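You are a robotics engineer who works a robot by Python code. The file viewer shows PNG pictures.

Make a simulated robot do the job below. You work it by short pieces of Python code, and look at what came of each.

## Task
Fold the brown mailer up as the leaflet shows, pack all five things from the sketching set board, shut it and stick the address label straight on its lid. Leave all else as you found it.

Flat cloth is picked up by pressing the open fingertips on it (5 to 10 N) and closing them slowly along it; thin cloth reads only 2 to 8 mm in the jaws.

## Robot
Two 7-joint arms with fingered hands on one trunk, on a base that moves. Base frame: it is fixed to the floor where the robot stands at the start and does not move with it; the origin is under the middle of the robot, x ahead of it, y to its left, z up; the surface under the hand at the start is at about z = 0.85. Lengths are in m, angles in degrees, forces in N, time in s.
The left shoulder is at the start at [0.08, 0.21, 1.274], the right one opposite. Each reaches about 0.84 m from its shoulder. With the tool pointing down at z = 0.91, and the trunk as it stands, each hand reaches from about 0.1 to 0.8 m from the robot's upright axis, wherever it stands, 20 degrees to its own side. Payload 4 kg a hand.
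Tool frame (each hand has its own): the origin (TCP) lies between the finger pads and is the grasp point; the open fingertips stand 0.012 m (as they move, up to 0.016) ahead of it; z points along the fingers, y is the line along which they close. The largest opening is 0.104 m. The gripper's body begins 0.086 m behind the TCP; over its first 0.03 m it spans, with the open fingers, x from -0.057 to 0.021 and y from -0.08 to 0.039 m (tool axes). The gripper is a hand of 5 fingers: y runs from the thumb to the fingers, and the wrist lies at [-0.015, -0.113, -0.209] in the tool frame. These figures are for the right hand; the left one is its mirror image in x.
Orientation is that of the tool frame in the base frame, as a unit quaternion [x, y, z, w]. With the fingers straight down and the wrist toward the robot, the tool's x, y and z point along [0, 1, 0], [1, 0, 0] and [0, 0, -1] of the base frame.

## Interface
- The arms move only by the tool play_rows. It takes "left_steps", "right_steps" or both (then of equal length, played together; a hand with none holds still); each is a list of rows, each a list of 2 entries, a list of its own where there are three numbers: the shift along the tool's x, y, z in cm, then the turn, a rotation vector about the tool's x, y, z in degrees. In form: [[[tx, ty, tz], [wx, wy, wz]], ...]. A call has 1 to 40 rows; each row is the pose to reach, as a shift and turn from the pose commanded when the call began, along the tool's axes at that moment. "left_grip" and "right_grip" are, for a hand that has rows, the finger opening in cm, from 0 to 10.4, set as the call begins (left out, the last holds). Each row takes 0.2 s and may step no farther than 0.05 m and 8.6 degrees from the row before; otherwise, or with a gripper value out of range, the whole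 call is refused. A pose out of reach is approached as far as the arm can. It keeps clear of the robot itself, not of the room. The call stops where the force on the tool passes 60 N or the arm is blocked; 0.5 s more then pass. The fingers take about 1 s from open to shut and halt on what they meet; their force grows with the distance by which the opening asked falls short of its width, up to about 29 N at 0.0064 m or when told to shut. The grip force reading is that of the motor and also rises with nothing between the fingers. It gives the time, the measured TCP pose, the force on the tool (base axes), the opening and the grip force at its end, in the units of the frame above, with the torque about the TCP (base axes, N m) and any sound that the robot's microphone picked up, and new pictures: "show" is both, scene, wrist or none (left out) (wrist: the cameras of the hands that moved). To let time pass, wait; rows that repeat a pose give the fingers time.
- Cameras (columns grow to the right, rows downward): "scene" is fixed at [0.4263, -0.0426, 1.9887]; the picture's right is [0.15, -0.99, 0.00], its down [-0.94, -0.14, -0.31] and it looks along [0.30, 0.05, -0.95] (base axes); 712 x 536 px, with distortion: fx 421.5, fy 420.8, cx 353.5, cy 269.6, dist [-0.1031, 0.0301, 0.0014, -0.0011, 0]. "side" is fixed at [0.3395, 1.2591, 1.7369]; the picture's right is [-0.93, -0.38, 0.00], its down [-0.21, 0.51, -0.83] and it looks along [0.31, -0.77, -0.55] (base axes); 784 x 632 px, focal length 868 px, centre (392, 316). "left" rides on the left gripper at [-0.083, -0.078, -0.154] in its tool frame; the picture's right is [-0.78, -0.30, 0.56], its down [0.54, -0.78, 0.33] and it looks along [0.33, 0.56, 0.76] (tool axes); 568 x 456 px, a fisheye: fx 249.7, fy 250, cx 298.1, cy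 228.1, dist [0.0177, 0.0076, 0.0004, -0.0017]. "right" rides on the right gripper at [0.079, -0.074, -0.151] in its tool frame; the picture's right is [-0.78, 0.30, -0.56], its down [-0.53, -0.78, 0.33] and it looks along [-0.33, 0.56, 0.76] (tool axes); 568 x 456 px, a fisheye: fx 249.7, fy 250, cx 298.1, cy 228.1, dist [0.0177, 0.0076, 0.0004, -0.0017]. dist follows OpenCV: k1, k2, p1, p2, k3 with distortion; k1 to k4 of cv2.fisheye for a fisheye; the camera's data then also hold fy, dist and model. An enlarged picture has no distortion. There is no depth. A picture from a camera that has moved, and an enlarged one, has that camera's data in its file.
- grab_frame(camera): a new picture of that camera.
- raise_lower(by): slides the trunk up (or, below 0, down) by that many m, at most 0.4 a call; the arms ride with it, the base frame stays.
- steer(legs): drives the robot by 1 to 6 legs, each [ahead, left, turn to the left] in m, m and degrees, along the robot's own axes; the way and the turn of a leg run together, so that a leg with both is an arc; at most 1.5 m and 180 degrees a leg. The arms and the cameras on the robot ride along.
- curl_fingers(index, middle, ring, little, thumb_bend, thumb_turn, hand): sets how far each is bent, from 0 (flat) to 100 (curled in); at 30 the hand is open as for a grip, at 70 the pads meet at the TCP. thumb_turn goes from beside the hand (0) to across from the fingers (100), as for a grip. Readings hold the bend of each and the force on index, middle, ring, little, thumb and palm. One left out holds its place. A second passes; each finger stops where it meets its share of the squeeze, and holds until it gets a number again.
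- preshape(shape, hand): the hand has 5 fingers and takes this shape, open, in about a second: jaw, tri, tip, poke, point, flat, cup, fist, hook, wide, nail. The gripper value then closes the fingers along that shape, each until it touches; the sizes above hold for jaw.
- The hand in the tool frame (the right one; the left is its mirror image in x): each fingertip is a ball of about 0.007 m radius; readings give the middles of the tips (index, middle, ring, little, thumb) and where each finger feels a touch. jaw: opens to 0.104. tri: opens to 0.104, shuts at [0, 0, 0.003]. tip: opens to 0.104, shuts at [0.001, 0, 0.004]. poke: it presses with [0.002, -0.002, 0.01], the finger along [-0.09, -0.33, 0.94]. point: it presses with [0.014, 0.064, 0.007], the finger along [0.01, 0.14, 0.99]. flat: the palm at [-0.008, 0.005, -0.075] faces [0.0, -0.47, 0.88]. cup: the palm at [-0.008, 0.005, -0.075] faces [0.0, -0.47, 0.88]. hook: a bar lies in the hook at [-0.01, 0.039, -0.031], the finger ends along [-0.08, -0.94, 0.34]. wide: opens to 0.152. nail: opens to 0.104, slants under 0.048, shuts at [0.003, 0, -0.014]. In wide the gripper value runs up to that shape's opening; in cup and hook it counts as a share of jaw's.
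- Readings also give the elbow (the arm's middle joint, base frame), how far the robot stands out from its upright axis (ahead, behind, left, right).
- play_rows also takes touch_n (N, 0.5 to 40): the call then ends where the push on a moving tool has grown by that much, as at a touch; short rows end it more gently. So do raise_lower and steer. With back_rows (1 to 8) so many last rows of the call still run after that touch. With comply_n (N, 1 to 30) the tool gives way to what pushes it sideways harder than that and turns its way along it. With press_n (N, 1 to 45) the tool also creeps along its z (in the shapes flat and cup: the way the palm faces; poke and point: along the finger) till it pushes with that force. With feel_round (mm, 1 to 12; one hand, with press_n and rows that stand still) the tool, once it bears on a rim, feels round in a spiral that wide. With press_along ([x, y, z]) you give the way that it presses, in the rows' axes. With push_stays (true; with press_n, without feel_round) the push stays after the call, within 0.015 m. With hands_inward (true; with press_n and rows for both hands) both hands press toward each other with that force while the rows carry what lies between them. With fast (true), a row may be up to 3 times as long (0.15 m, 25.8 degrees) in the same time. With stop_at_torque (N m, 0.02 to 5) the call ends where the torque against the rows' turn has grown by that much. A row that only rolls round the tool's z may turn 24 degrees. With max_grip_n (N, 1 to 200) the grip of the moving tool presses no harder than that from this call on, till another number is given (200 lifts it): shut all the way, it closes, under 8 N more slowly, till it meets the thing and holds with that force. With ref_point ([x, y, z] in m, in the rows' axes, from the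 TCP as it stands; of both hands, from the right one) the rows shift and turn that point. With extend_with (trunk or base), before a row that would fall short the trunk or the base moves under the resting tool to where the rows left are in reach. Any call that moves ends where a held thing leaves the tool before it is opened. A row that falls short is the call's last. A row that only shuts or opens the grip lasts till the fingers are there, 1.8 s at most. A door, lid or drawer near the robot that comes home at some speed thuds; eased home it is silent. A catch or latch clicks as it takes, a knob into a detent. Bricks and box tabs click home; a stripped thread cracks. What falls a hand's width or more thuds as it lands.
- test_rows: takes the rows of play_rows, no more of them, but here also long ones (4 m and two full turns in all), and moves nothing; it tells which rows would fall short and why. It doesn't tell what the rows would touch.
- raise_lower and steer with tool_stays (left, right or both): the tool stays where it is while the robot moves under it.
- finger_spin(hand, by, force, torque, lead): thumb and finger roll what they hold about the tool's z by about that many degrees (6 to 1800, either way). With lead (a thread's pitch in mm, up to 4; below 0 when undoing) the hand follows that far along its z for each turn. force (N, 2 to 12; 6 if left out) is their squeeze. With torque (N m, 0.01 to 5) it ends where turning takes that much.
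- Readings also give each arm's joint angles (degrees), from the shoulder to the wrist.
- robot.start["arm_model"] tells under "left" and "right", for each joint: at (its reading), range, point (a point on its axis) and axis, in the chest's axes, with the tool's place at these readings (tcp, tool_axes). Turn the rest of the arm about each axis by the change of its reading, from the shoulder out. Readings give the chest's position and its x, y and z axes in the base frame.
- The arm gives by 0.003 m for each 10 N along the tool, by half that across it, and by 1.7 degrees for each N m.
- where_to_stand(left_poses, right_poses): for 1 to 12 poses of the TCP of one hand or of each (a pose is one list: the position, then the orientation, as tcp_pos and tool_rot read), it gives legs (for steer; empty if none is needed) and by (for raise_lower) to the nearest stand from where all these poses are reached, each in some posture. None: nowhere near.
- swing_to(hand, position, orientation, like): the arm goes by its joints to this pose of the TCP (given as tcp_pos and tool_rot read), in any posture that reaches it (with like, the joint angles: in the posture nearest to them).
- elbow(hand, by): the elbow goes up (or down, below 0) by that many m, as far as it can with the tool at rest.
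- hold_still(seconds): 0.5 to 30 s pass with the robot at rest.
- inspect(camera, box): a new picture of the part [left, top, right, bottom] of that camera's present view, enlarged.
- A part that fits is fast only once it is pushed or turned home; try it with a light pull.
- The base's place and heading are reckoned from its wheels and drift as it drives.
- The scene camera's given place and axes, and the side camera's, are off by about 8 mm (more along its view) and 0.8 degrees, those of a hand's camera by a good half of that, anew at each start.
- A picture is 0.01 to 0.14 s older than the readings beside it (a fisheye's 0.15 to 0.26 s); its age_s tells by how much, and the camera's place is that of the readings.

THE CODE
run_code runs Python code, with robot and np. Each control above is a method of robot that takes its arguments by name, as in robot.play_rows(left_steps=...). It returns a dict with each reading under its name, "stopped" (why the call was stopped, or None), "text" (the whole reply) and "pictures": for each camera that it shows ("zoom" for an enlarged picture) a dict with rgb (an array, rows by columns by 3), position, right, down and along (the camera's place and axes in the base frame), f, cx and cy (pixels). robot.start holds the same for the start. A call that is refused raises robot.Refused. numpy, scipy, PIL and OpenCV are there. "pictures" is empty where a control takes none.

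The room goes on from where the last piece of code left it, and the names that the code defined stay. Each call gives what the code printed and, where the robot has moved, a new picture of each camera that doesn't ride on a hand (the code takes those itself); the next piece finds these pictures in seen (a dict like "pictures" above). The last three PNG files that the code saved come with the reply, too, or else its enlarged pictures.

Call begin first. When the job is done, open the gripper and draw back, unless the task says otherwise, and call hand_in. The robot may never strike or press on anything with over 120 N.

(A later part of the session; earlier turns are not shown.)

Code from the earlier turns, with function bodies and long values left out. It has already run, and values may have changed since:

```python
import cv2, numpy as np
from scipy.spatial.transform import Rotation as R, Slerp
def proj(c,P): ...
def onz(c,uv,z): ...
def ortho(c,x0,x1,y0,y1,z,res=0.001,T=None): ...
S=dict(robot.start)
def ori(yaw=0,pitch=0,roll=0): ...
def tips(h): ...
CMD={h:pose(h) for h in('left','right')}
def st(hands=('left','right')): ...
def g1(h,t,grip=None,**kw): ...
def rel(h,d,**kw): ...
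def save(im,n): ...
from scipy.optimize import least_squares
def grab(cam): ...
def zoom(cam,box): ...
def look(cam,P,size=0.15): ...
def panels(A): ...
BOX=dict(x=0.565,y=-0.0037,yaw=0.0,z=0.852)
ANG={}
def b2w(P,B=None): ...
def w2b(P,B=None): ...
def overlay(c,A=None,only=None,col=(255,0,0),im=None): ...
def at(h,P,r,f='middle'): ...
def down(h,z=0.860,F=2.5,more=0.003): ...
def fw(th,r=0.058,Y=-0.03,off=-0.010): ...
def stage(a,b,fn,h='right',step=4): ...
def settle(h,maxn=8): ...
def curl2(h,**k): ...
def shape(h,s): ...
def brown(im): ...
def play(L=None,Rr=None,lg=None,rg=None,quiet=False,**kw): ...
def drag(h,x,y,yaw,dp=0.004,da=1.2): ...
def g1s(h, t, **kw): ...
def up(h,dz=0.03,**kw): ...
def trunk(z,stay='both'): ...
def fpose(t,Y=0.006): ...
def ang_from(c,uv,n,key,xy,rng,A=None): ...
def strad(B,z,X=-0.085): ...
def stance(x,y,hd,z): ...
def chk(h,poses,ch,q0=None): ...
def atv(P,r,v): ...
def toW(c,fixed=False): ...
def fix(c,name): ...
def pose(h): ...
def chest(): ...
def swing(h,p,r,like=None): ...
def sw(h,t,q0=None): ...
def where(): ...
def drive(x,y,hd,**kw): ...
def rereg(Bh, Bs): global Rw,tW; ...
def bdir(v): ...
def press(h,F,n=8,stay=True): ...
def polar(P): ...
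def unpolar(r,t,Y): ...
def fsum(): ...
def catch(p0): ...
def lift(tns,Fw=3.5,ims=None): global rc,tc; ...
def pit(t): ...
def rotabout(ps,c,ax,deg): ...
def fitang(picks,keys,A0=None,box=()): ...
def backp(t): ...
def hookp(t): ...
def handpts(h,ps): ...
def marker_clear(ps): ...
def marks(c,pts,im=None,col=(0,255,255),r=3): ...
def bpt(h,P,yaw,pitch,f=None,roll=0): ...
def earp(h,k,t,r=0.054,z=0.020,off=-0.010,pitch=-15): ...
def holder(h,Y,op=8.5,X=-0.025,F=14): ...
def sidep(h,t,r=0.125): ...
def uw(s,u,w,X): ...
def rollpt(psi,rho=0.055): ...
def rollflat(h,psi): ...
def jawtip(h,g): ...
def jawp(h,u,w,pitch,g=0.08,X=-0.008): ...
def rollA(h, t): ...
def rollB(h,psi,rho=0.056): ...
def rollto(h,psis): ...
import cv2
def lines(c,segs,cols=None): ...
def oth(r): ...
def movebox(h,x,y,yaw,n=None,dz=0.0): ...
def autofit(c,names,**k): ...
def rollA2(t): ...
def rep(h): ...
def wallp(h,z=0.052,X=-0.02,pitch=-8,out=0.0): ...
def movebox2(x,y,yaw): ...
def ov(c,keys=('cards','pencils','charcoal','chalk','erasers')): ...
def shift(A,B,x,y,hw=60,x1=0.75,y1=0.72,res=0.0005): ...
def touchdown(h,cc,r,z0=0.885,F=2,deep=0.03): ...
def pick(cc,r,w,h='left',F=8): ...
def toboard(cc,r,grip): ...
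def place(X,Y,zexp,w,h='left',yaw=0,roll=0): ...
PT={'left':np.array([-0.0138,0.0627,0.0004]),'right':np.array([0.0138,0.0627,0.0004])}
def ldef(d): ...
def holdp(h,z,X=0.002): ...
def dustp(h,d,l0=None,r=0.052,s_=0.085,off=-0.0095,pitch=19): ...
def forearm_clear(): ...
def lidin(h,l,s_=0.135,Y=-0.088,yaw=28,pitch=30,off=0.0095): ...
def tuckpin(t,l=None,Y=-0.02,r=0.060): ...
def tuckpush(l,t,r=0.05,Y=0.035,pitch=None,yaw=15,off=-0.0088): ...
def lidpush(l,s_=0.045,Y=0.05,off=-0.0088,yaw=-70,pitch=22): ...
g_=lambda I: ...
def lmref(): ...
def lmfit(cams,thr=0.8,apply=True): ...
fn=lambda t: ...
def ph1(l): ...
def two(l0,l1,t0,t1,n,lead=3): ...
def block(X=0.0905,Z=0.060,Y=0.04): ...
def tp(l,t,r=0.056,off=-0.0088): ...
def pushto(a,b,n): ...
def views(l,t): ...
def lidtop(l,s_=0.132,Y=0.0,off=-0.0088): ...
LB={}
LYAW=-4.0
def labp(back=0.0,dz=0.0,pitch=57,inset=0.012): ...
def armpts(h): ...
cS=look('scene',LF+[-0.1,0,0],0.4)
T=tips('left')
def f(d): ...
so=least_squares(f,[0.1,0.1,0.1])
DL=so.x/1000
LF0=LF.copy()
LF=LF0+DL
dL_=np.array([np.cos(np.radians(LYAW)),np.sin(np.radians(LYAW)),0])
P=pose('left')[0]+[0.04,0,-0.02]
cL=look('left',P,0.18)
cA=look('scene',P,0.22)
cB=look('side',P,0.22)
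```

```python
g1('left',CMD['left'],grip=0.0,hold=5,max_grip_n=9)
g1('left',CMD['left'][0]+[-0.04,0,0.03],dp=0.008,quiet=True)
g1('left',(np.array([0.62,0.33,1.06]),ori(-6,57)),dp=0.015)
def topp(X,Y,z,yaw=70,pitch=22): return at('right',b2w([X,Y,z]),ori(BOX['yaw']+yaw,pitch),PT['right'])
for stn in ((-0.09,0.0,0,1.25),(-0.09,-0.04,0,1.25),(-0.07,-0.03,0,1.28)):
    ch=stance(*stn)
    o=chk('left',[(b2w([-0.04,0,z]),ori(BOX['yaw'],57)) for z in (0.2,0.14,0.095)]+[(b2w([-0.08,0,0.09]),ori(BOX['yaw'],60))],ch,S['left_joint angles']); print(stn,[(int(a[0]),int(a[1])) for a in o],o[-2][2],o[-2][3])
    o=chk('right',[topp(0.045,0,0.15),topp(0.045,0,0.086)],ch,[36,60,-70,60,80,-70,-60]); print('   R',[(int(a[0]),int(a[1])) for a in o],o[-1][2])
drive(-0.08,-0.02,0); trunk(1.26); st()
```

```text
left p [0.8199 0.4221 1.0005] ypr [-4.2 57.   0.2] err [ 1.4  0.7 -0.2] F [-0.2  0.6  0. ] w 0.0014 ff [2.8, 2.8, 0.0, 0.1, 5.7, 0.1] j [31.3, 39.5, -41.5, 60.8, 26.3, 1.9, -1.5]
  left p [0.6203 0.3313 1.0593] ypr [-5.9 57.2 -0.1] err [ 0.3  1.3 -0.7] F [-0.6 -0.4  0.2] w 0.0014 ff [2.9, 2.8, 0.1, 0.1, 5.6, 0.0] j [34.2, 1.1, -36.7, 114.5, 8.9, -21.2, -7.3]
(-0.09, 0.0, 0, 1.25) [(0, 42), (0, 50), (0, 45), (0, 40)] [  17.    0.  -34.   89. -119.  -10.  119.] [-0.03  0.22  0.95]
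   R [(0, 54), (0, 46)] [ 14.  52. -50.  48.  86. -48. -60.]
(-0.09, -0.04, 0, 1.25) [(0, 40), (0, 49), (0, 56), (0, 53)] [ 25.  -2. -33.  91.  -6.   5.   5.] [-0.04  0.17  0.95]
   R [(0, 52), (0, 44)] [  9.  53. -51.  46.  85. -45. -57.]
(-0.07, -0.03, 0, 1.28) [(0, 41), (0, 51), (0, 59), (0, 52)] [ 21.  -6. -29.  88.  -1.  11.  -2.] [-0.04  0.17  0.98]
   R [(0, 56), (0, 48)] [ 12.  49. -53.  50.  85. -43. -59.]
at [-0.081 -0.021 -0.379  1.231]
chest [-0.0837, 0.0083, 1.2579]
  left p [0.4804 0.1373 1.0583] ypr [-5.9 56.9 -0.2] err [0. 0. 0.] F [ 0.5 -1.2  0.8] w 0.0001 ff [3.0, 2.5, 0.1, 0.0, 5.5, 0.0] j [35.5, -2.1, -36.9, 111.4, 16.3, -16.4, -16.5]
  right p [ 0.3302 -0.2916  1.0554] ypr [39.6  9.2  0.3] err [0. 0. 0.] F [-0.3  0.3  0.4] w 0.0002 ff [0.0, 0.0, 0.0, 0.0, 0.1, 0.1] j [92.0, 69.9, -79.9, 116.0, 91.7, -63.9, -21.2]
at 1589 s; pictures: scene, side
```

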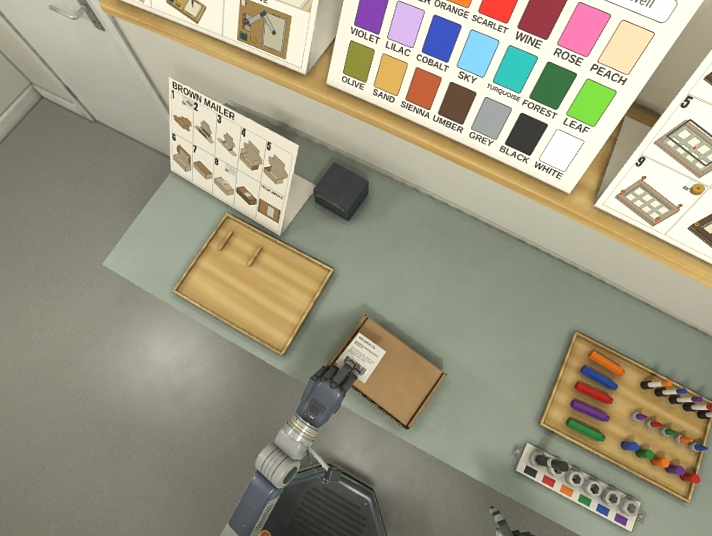

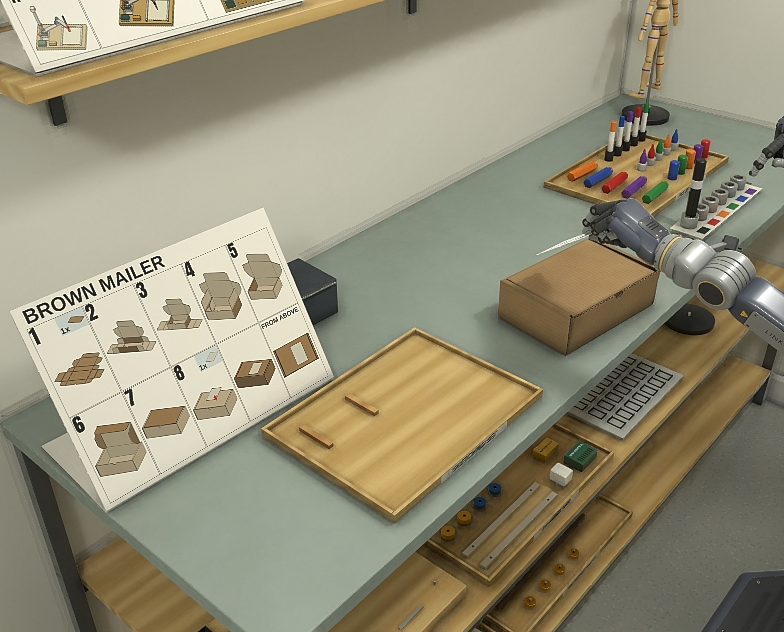

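```python
g1('left',(b2w([-0.035,0.0,0.165]),ori(BOX['yaw'],57)),dp=0.012,hold=2)
cA=look('scene',b2w([0,0,0.08]),0.36); save(cA,'a')
cB=look('side',b2w([0,0,0.08]),0.34); save(cB,'b')
cL=look('left',b2w([0.0,0,0.10]),0.24); save(overlay(cL,ANG,only=('l','f','pL','pR')),'c')
```

```text
left p [0.4927 0.0769 1.0177] ypr [-8.3 56.9  0. ] err [ 0.2 -0.1  0.7] F [-0.2  0.   0.3] w 0.0001 ff [3.0, 2.5, 0.0, 0.0, 5.5, 0.0] j [35.9, -0.6, -48.6, 101.9, -32.4, -8.9, 31.4]
at 1591 s; pictures: scene, side, a.png, b.png, c.png
```

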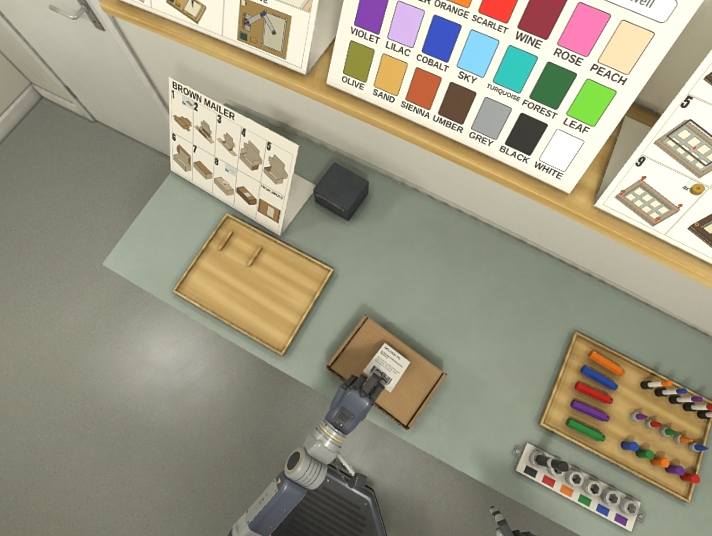

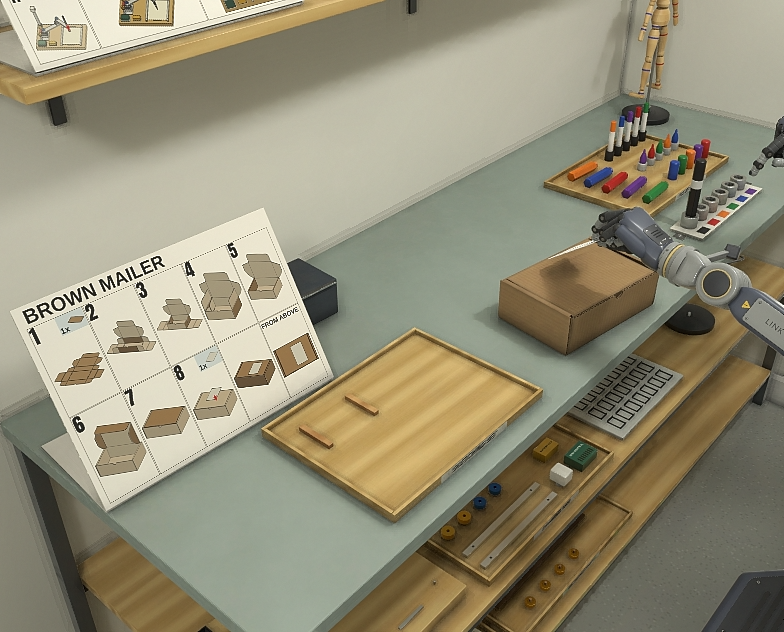

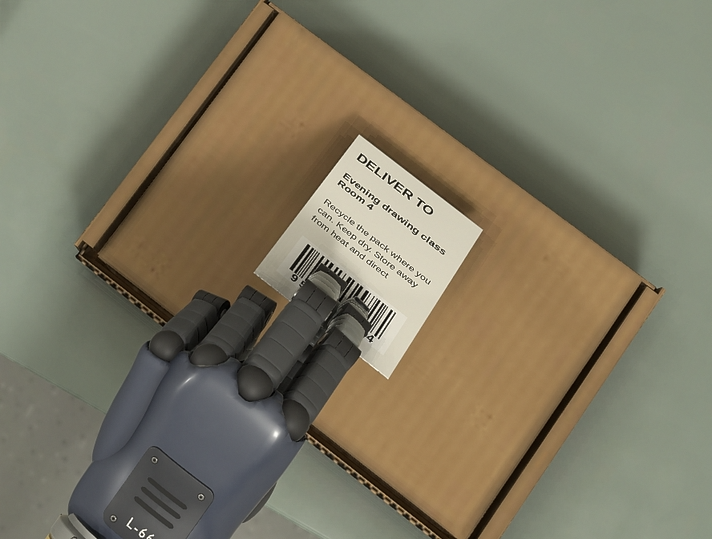

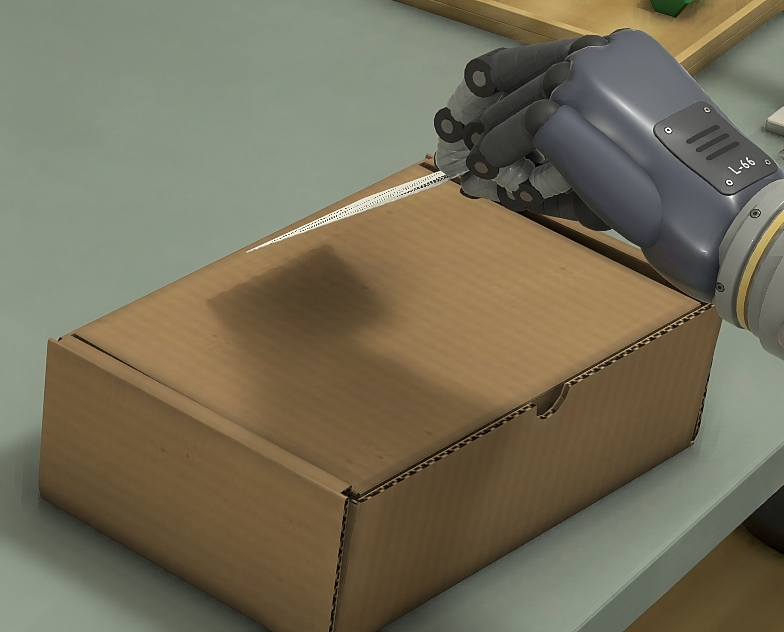

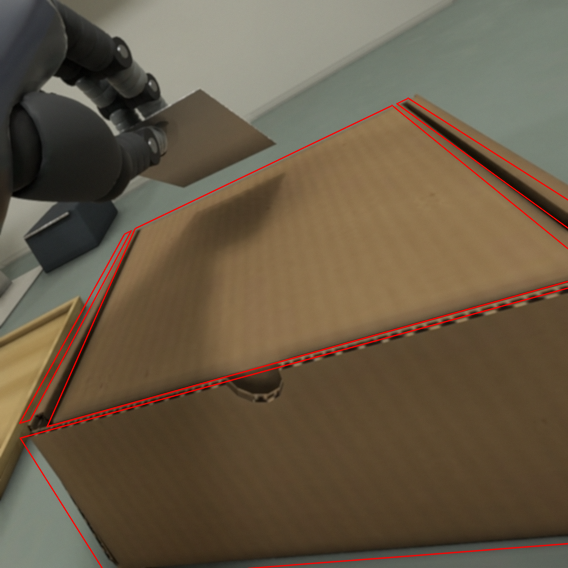

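```python
c2=look('scene',b2w([-0.01,-0.01,0.08]),0.40)
ZB,ZF=0.9325,0.925
lid=np.array([onz(cA,(278,13),ZB),onz(cA,(645,281),ZB),onz(cA,(470,537),ZF),onz(cA,(98,255),ZF)])
e=((lid[0]-lid[1])+(lid[3]-lid[2]))/2; e2=((lid[0]-lid[3])+(lid[1]-lid[2]))/2
print(lid,lid.mean(0),np.linalg.norm(e),np.linalg.norm(e2),np.degrees(np.arctan2(e[1],e[0]))-90,np.degrees(np.arctan2(e2[1],e2[0])))
LC=np.array([[0.0568,0.038,0],[0.0568,-0.038,0],[-0.0568,-0.038,0],[-0.0568,0.038,0]])
def labfit(obs,x0):
    def pts(v): return v[:3]+R.from_euler('ZYX',v[3:],degrees=True).apply(LC)
    def f(v):
        P=pts(v); return np.concatenate([proj(c,P[i])-np.array(uv) for c,i,uv in obs])
    so=least_squares(f,x0,x_scale=[0.001]*3+[1]*3); print(so.x,np.round(so.fun,1)); return so.x,pts(so.x)
v,P=labfit([(cA,0,(359,134)),(cA,1,(483,229)),(cA,2,(388,379)),(cA,3,(254,273)),(cB,0,(246,252))],np.r_[b2w([0.005,0,0.14]),-8,33,0])
print(P); print(w2b(P))
im=ortho(c2,0.42,0.64,-0.08,0.22,0.93,0.0004); save(im,'a')
```

```text
[[ 0.6234  0.1661  0.9325]
 [ 0.591  -0.0584  0.9325]
 [ 0.4418 -0.0356  0.925 ]
 [ 0.472   0.1885  0.925 ]] [0.532  0.0651 0.9287] 0.2264933570103557 0.15215602358186678 -7.945520033057065 -8.549540195915554
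[ 0.5333  0.0696  0.9889 -8.3704 36.9536  1.3087] [-0.  -0.   0.   0.1  0.2  0.1 -0.2 -0.1 -0.1  0. ]
[[0.5842 0.1005 0.9555]
 [0.5721 0.0255 0.9541]
 [0.4823 0.0387 1.0224]
 [0.4944 0.1137 1.0237]]
[[ 0.0523  0.0366  0.1035]
 [ 0.0513 -0.0394  0.1021]
 [-0.0395 -0.0394  0.1704]
 [-0.0385  0.0366  0.1717]]
at 1591 s; pictures: a.png
```

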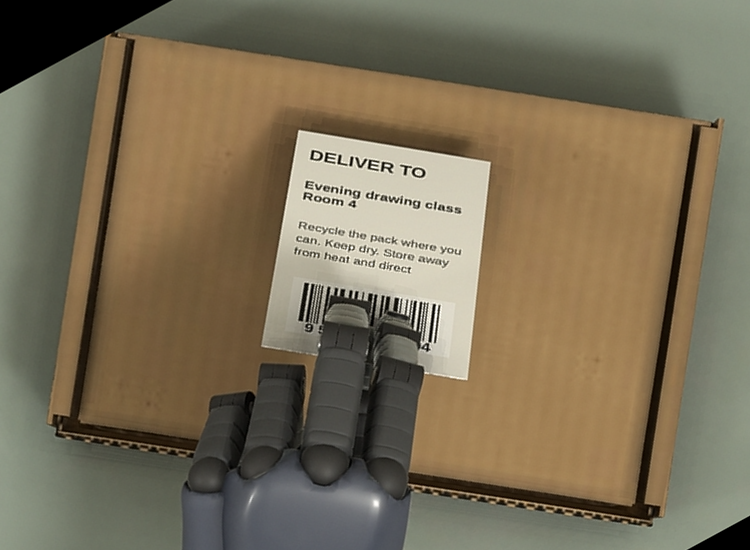

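```python
print(pose('left'), tips('left'))
print(BOX)
```

```text
(array([0.4927, 0.0769, 1.0177]), Rotation.from_matrix(array([[ 0.1433,  0.5404,  0.8291],
                            [ 0.9897, -0.0786, -0.1199],
                            [ 0.0003,  0.8377, -0.5461]]))) [[0.4978 0.0682 1.0208]
 [0.5012 0.0854 1.0222]
 [0.4396 0.1095 1.0487]
 [0.4375 0.1221 1.0514]
 [0.4927 0.0786 1.0117]]
{'x': 0.5271289238788331, 'y': 0.07190776966410697, 'yaw': -8.410506300557422, 'z': 0.852}
at 1591 s; pictures: none, as the robot has not moved
```

```python
c1=look('scene',[0.53,0.065,0.95],0.32); save(c1['rgb'],'a')
c2=look('side',[0.53,0.065,0.95],0.32); save(c2['rgb'],'b')
c3=grab('left'); save(c3['rgb'],'c')
print(LC)
```

```text
[[ 0.0568  0.038   0.    ]
 [ 0.0568 -0.038   0.    ]
 [-0.0568 -0.038   0.    ]
 [-0.0568  0.038   0.    ]]
at 1591 s; pictures: a.png, b.png, c.png
```

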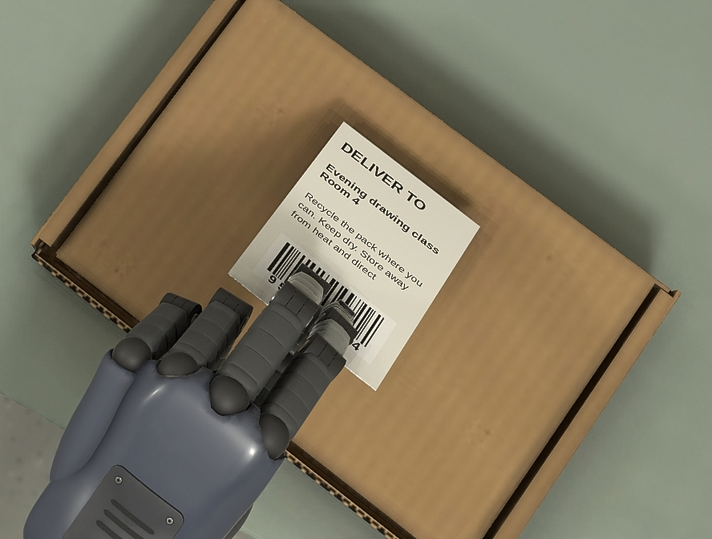

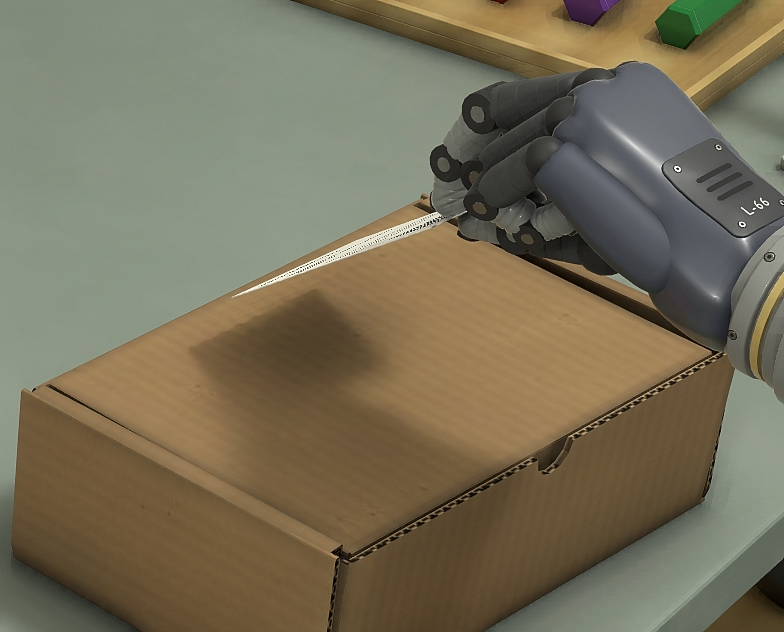

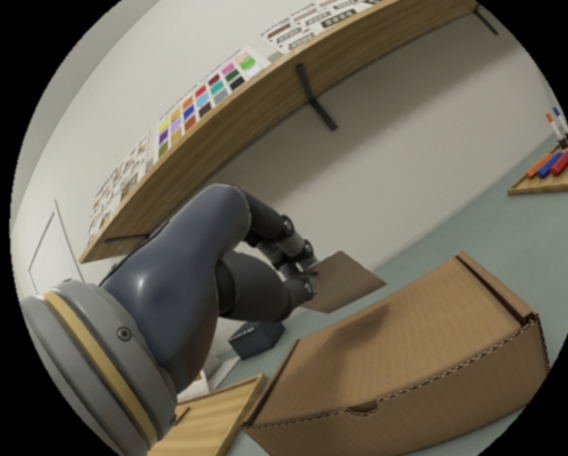

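```python
rel('left',[0.0095,-0.006,0],dp=0.01)
rel('left',[0,0,-0.019],dp=0.005,touch_n=3,hold=2)
c1=look('scene',[0.53,0.065,0.94],0.32); save(c1['rgb'],'a')
c2=look('side',[0.55,0.065,0.95],0.2); save(c2['rgb'],'b')
c3=grab('left'); save(c3['rgb'],'c')
```

```text
left p [0.5038 0.0705 1.019 ] ypr [-8.  56.9 -0.3] err [ 1.8 -0.6  2. ] F [-0.2 -0.5  0.1] w 0.0001 ff [3.0, 2.4, 0.0, 0.0, 5.5, 0.1] j [33.2, 2.7, -48.8, 100.0, -44.2, -11.1, 45.3]
  left p [0.5034 0.0701 0.9993] ypr [-8.1 56.9 -0.2] err [ 1.4 -0.9  1.3] F [ 0.2 -1.  -0.1] w 0.0001 ff [2.9, 2.5, 0.0, 0.0, 5.5, 0.1] j [30.9, 1.3, -45.7, 97.0, -59.7, -7.9, 60.0]
at 1593 s; pictures: scene, side, a.png, b.png, c.png
```

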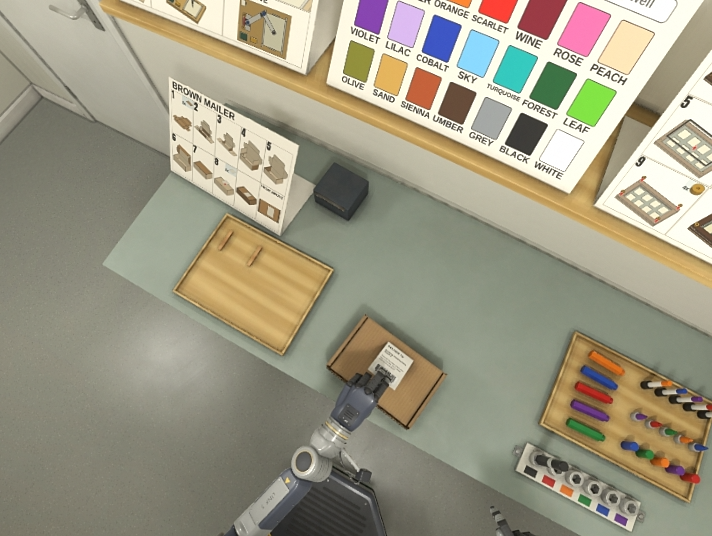

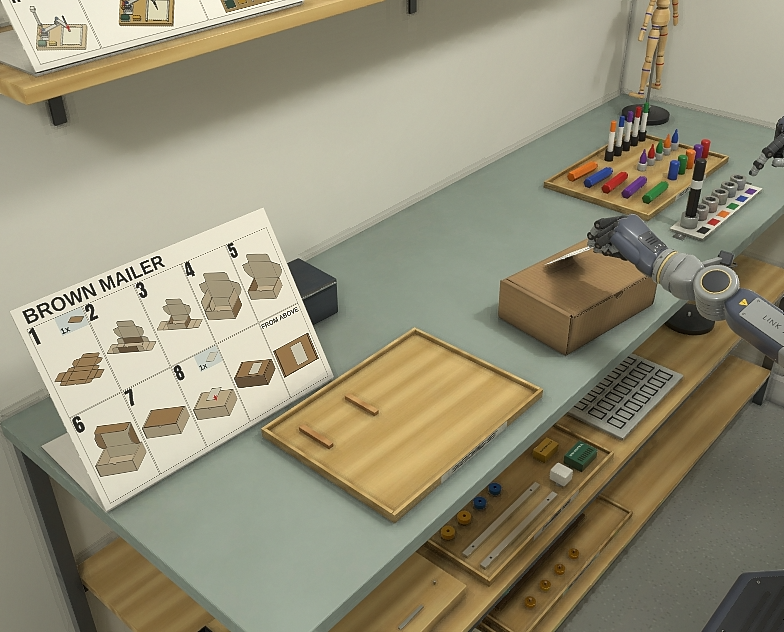

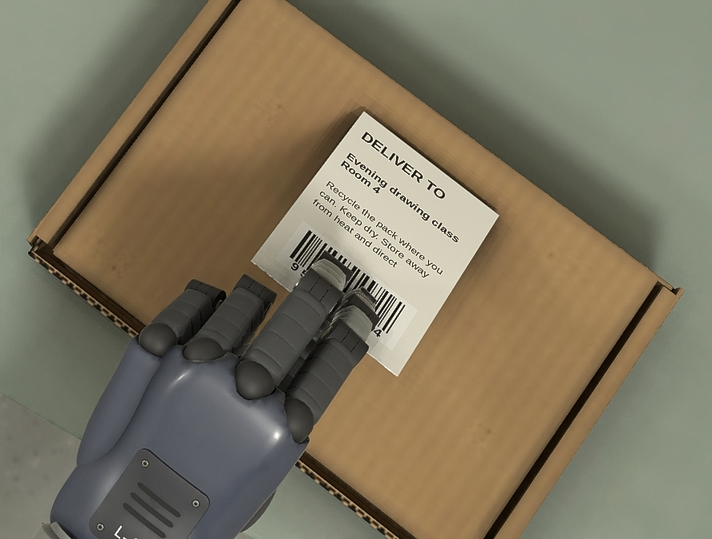

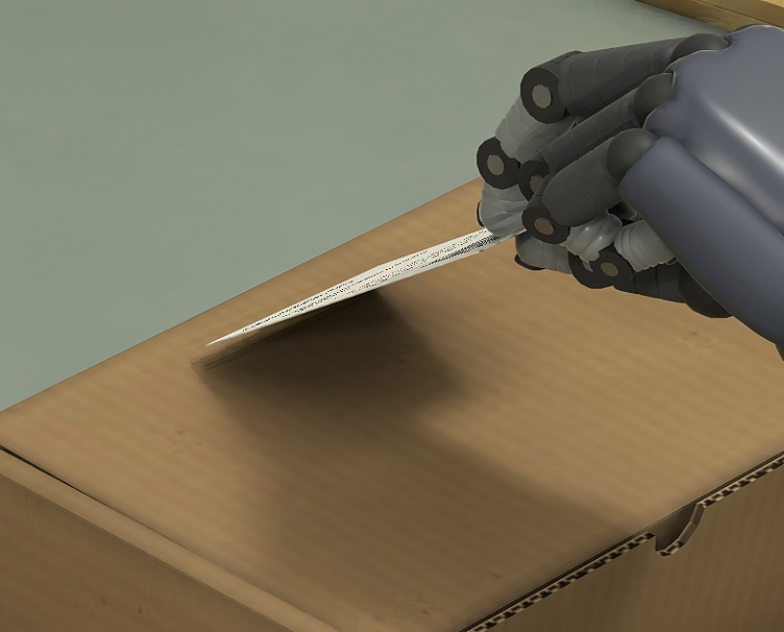

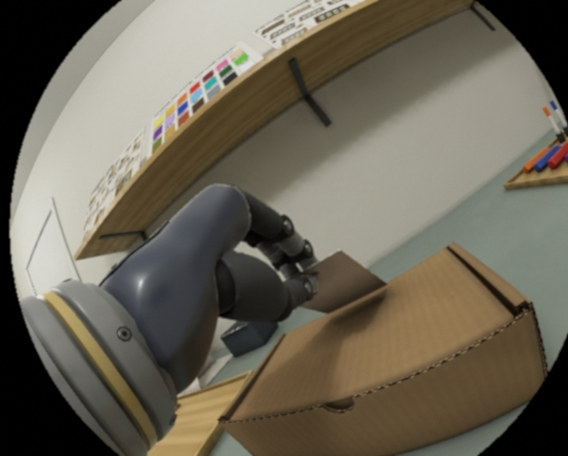

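```python
z=zoom('side',[180,300,340,430]); save(z['rgb'],'a')
obs=[(c1,0,(363,112)),(c1,1,(499,216)),(c1,2,(398,376)),(c1,3,(251,261)),(c2,0,(206,346))]
v,P=labfit(obs,np.array([0.543,0.064,0.97,-8.4,37,1]))
print(P)
cc=look('scene',[0.53,0.065,0.93],0.36)
def Tl(Pp):
    return b2w(Pp.reshape(-1,3),{'x':0.532,'y':0.0651,'yaw':-8.2,'z':0}).reshape(Pp.shape)
im=ortho(cc,-0.11,0.11,-0.14,0.14,0.931,0.0004,T=Tl).copy()
h_,w_=im.shape[:2]
cv2.rectangle(im,(int((0.14-0.038)/0.0004),int((0.11-0.0568)/0.0004)),(int((0.14+0.038)/0.0004),int((0.11+0.0568)/0.0004)),(255,0,0),1)
save(im,'b')
```

```text
[ 0.5429  0.0627  0.9708 -8.557  37.6069  0.958 ] [ 0.2 -0.  -0.1 -0.4 -0.   0.3  0.  -0.3  0.3  0.1]
[[0.5935 0.0936 0.9366]
 [0.5814 0.0185 0.9356]
 [0.4924 0.0319 1.005 ]
 [0.5045 0.107  1.006 ]]
at 1593 s; pictures: a.png, b.png
```

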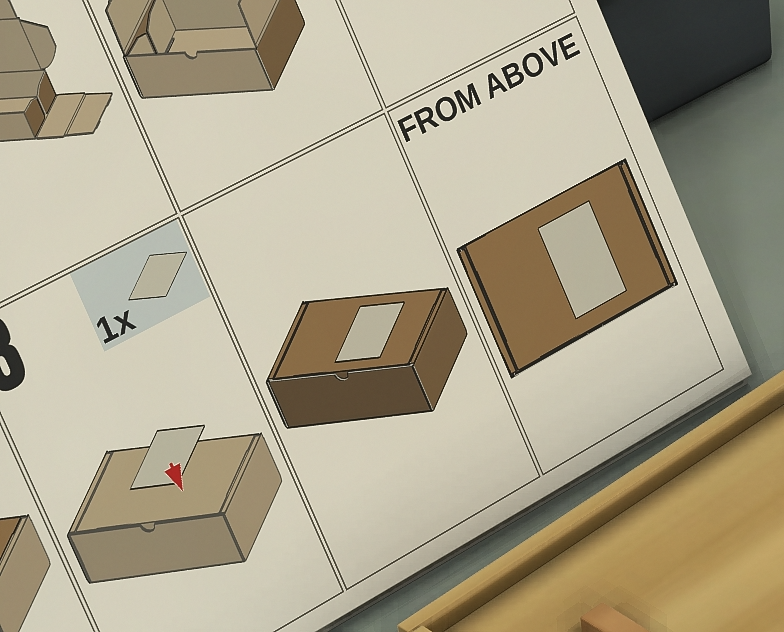

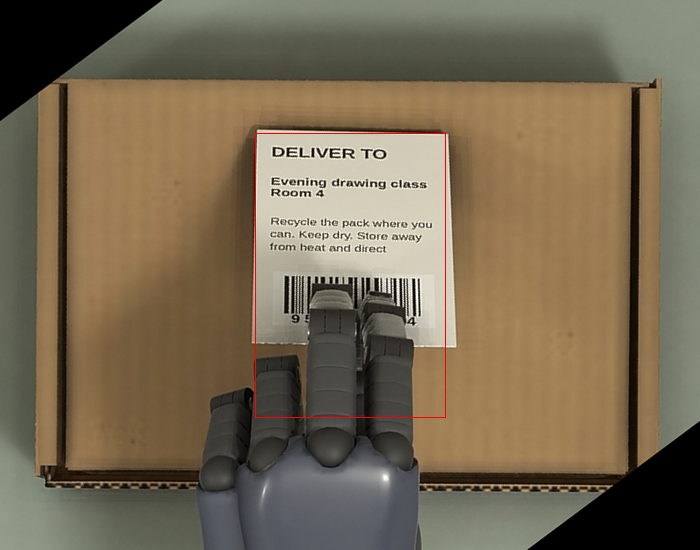

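```python
z=zoom('side',[262,320,332,390]); save(z['rgb'],'a')
z2=zoom('scene',[235,175,305,235]); save(z2['rgb'],'b')
print(z['rgb'].shape,z2['rgb'].shape)
```

```text
(632, 784, 3) (539, 712, 3)
at 1593 s; pictures: a.png, b.png
```

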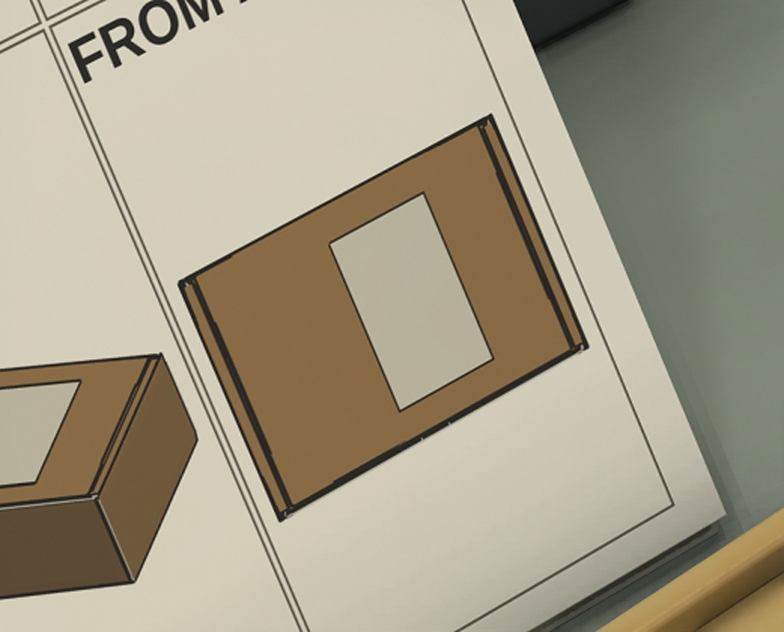

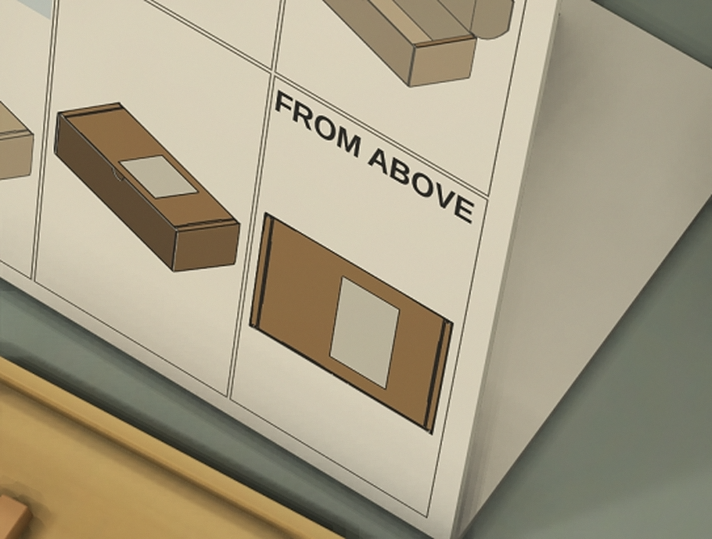

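```python
src=np.float32([[180,284],[492,116],[587,347],[280,520]])
Wb,Db=0.249,0.160
dst=np.float32([[-Wb/2,Db/2],[Wb/2,Db/2],[Wb/2,-Db/2],[-Wb/2,-Db/2]])
Hh=cv2.getPerspectiveTransform(src,dst)
L=cv2.perspectiveTransform(np.float32([[[329,243],[424,192],[494,358],[400,412]]]),Hh)[0]; print(L,L.mean(0))
src2=np.float32([[265,213],[453,323],[432,434],[250,325]])
H2=cv2.getPerspectiveTransform(src2,dst)
L2=cv2.perspectiveTransform(np.float32([[[342,276],[399,309],[386,389],[330,355]]]),H2)[0]; print(L2,L2.mean(0))
M=np.array([[2500,0,400],[0,-2500,260],[0,0,1.]])@Hh
save(cv2.warpPerspective(z['rgb'],M,(800,520)),'a')
```

```text
[[-0.0179  0.0582]
 [ 0.0583  0.058 ]
 [ 0.0591 -0.0567]
 [-0.0177 -0.0575]] [0.0204 0.0005]
[[-0.0178  0.057 ]
 [ 0.0577  0.0576]
 [ 0.0588 -0.0567]
 [-0.0173 -0.0559]] [0.0203 0.0005]
at 1593 s; pictures: a.png
```

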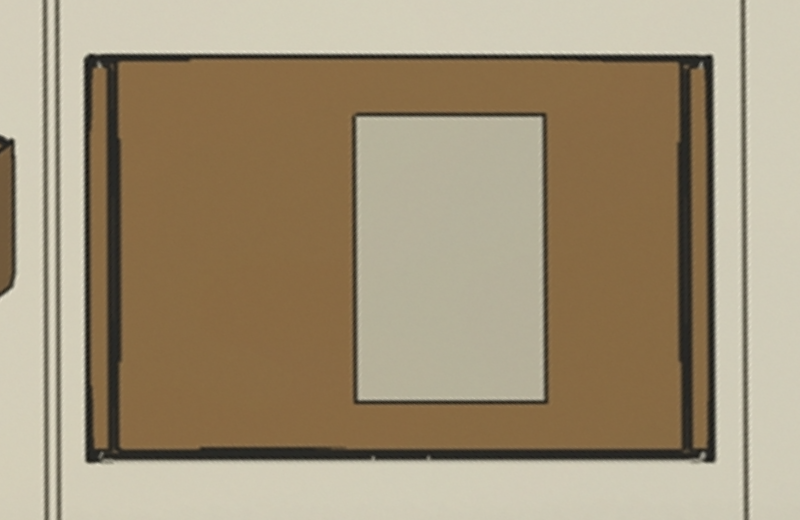

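```python
LID={'x':0.532,'y':0.0651,'yaw':-8.2,'z':0}
def ld(v): return R.from_euler('z',LID['yaw'],degrees=True).apply(np.array(v,float))
rel('left',[0,0,0.004],dp=0.005,quiet=True)
p=CMD['left'][0]+ld([-0.0015,-0.020,0])
g1('left',(p,ori(-7.9,57,0)),dp=0.007,quiet=True)
rel('left',[0,0,-0.005],dp=0.003,touch_n=3,hold=2)
def lidview(name='a',z=0.931):
    cc=look('scene',[0.53,0.065,0.93],0.36)
    im=ortho(cc,-0.11,0.11,-0.14,0.14,z,0.0004,T=Tl).copy()
    cv2.rectangle(im,(int((0.14+0.0204-0.038)/0.0004),int((0.11-0.0553)/0.0004)),(int((0.14+0.0204+0.038)/0.0004),int((0.11+0.0583)/0.0004)),(255,0,0),1)
    save(im,name); return cc
cc=lidview('a')
c2=look('side',[0.55,0.045,0.95],0.2); save(c2['rgb'],'b')
c3=grab('left'); save(c3['rgb'],'c')
```

```text
left p [0.4985 0.0507 0.9984] ypr [-8.2 57.3  0.4] err [ 0.8 -0.7  1.4] F [-0.6  0.1  0. ] w 0.0001 ff [3.3, 2.6, 0.0, 0.0, 5.9, 0.0] j [27.1, 1.4, -46.4, 96.6, -74.3, -12.3, 73.9]
at 1596 s; pictures: scene, side, a.png, b.png, c.png
```

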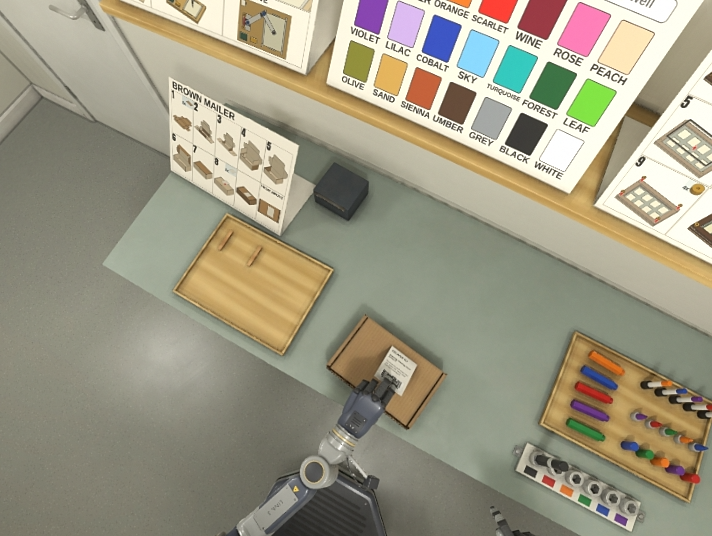

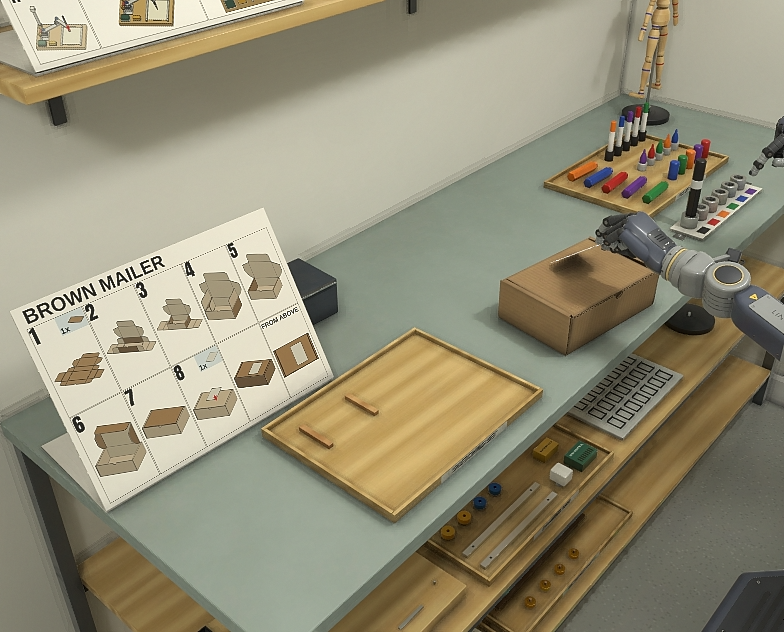

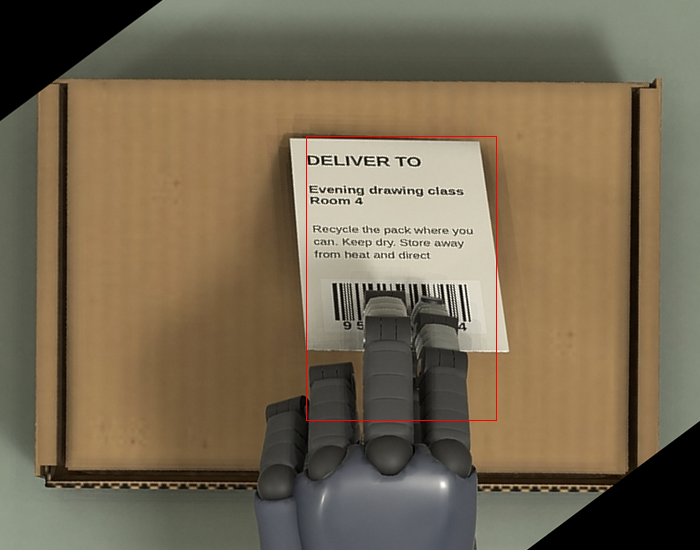

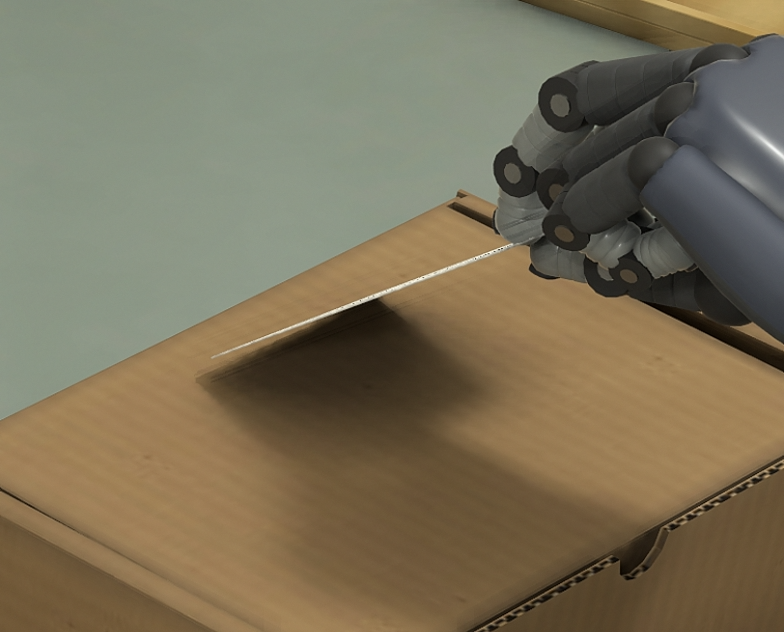

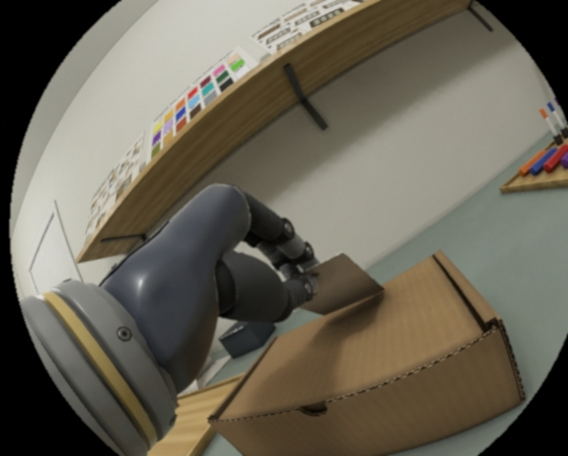

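```python
c1=look('scene',[0.54,0.045,0.96],0.2); save(c1['rgb'],'a')
c2=look('side',[0.55,0.045,0.96],0.16); save(c2['rgb'],'b')
c3=look('left',[0.55,0.04,0.955],0.16); save(c3['rgb'],'c')
print(S['left_fingertips'] if 'left_fingertips' in S else None)
```

```text
[[-0.0072, 0.0043, 0.0039], [0.0096, 0.0077, 0.0036], [0.0246, -0.0053, -0.0649], [0.0368, -0.0051, -0.0696], [0.0016, -0.0051, 0.0031]]
at 1596 s; pictures: a.png, b.png, c.png
```

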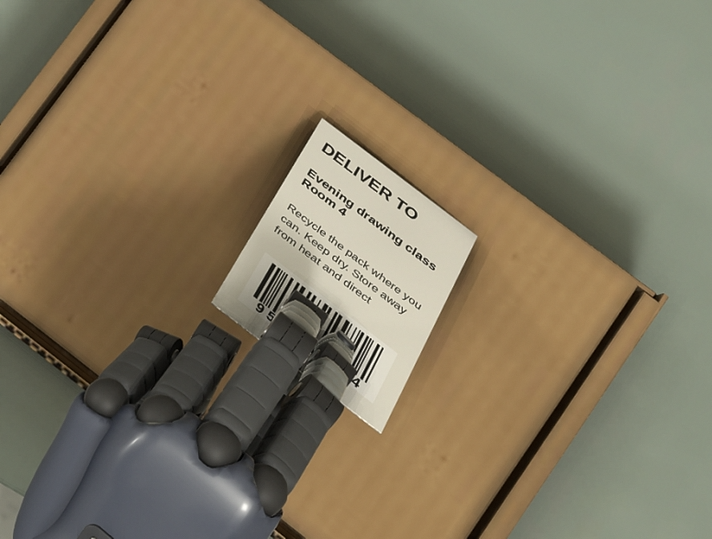

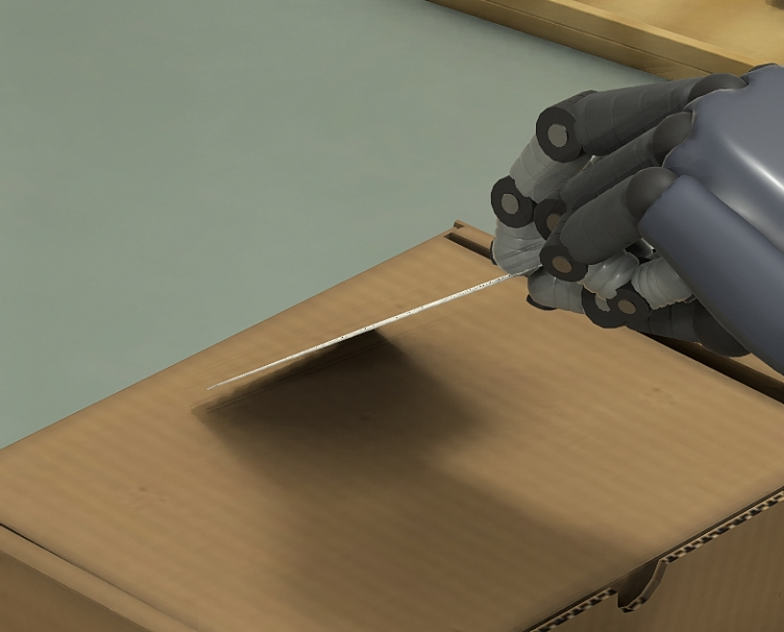

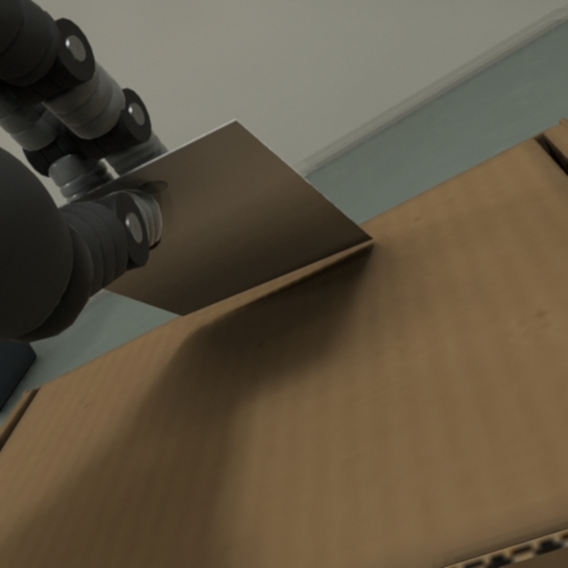

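```python
obs=[(c1,0,(323,118)),(c1,1,(477,237)),(c1,2,(382,433)),(c1,3,(212,304)),(c2,0,(207,389))]
v,P=labfit(obs,np.array([0.54,0.045,0.97,-8.4,37,1]))
print(P)
print(w2b(P,LID) if True else '')
for i,uv in [(0,(185,316)),(1,(374,240)),(2,(236,120))]: print(i,proj(c3,P[i]),uv)
```

```text
[ 0.5385  0.0465  0.9685 -3.9304 37.8532  6.9884] [-0.7  0.3  0.6 -0.6 -0.2  1.   0.3 -0.9  0.1  0.1]
[[0.5886 0.0809 0.9373]
 [0.5778 0.006  0.93  ]
 [0.4883 0.0122 0.9998]
 [0.4991 0.087  1.0071]]
[[ 0.0538  0.0237  0.9373]
 [ 0.0537 -0.052   0.93  ]
 [-0.0357 -0.0586  0.9998]
 [-0.0357  0.017   1.0071]]
0 [186.5872 308.5324] (185, 316)
1 [378.5707 236.02  ] (374, 240)
2 [250.96   115.8806] (236, 120)
at 1596 s; pictures: none, as the robot has not moved
```

```python
print([(j['range']) for j in robot.start['arm_model']['left']['joints']] if 'joints' in robot.start['arm_model']['left'] else robot.start['arm_model']['left'])
Rl=R.from_euler('ZYX',v[3:],degrees=True); Rt=R.from_euler('ZYX',[-8.2,35,0],degrees=True)
Q=Rt*Rl.inv(); print(np.degrees(Q.as_rotvec()))
p0,r0=pose('left')
far=(P[0]+P[1])/2
tgtfar=b2w([0.0553,-0.0204,0.9315+0.012],LID)
pn=tgtfar+Q.apply(p0-far); rn=Q*r0
print(pn,p0)
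rel('left',[0,0,0.012],dp=0.004)
g1('left',(pn,rn),dp=0.003,da=1.5,hold=2)
c1=look('scene',[0.54,0.045,0.97],0.2); save(c1['rgb'],'a')
c2=look('side',[0.55,0.045,0.97],0.16); save(c2['rgb'],'b')
c3=look('left',[0.55,0.04,0.965],0.16); save(c3['rgb'],'c')
print(S['left_fingertips'])
```

```text
{'at': [-5.47, 48.31, -4.84, 103.57, -2.59, -115.18, 8.02], 'range': [[-107.0, 107.0], [-66.0, 124.0], [-147.0, 147.0], [2.0, 147.0], [-164.0, 164.0], [-115.0, 115.0], [-172.0, 172.0]], 'point': [[0.0763, 0.2104, 0.0703], [0.0765, 0.2103, 0.0003], [0.1435, 0.2039, -0.0594], [0.287, 0.1919, -0.2136], [0.3133, 0.1818, -0.1196], [0.4065, 0.1561, 0.06], [0.4488, 0.1561, 0.0043]], 'axis': [[-0.0028, 0.0003, 1.0], [-0.0954, -0.9954, 0.0], [-0.7452, 0.0714, 0.663], [-0.1508, -0.9865, -0.0632], [-0.4566, 0.1262, -0.8807], [-0.111, -0.9902, -0.0844], [-0.6046, -0.0001, 0.7965]], 'slides': [False, False, False, False, False, False, False], 'tcp': [0.5207, 0.1411, -0.1488], 'tool_axes': [[0.0, 1.0, 0.0001], [1.0, 0.0, 0.0035], [0.0035, 0.0001, -1.0]]}
[-5.8919 -2.239  -0.1152]
[0.4967 0.0509 1.0038] [0.4985 0.0507 0.9984]
  left p [0.4986 0.0512 1.0096] ypr [-8.2 57.3  0.4] err [ 1.  -0.2  0.6] F [-0.   0.1  0.6] w 0.0001 ff [3.5, 3.6, 0.0, 0.0, 7.0, 0.0] j [27.1, 2.2, -47.0, 98.4, -65.3, -13.7, 65.2]
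  left p [0.4988 0.0522 1.0042] ypr [  0.5  60.  -10.1] err [2.1 1.3 0.4] F [-0.7 -0.5 -0.3] w 0.0001 ff [4.0, 3.4, 0.0, 0.1, 7.3, 0.0] j [27.1, 0.6, -45.2, 95.6, -98.1, -10.9, 102.4]
[[-0.0072, 0.0043, 0.0039], [0.009, 0.0061, 0.0039], [0.0246, -0.0053, -0.0649], [0.0368, -0.0051, -0.0696], [0.0016, -0.0051, 0.0031]]
at 1599 s; pictures: scene, side, a.png, b.png, c.png
```

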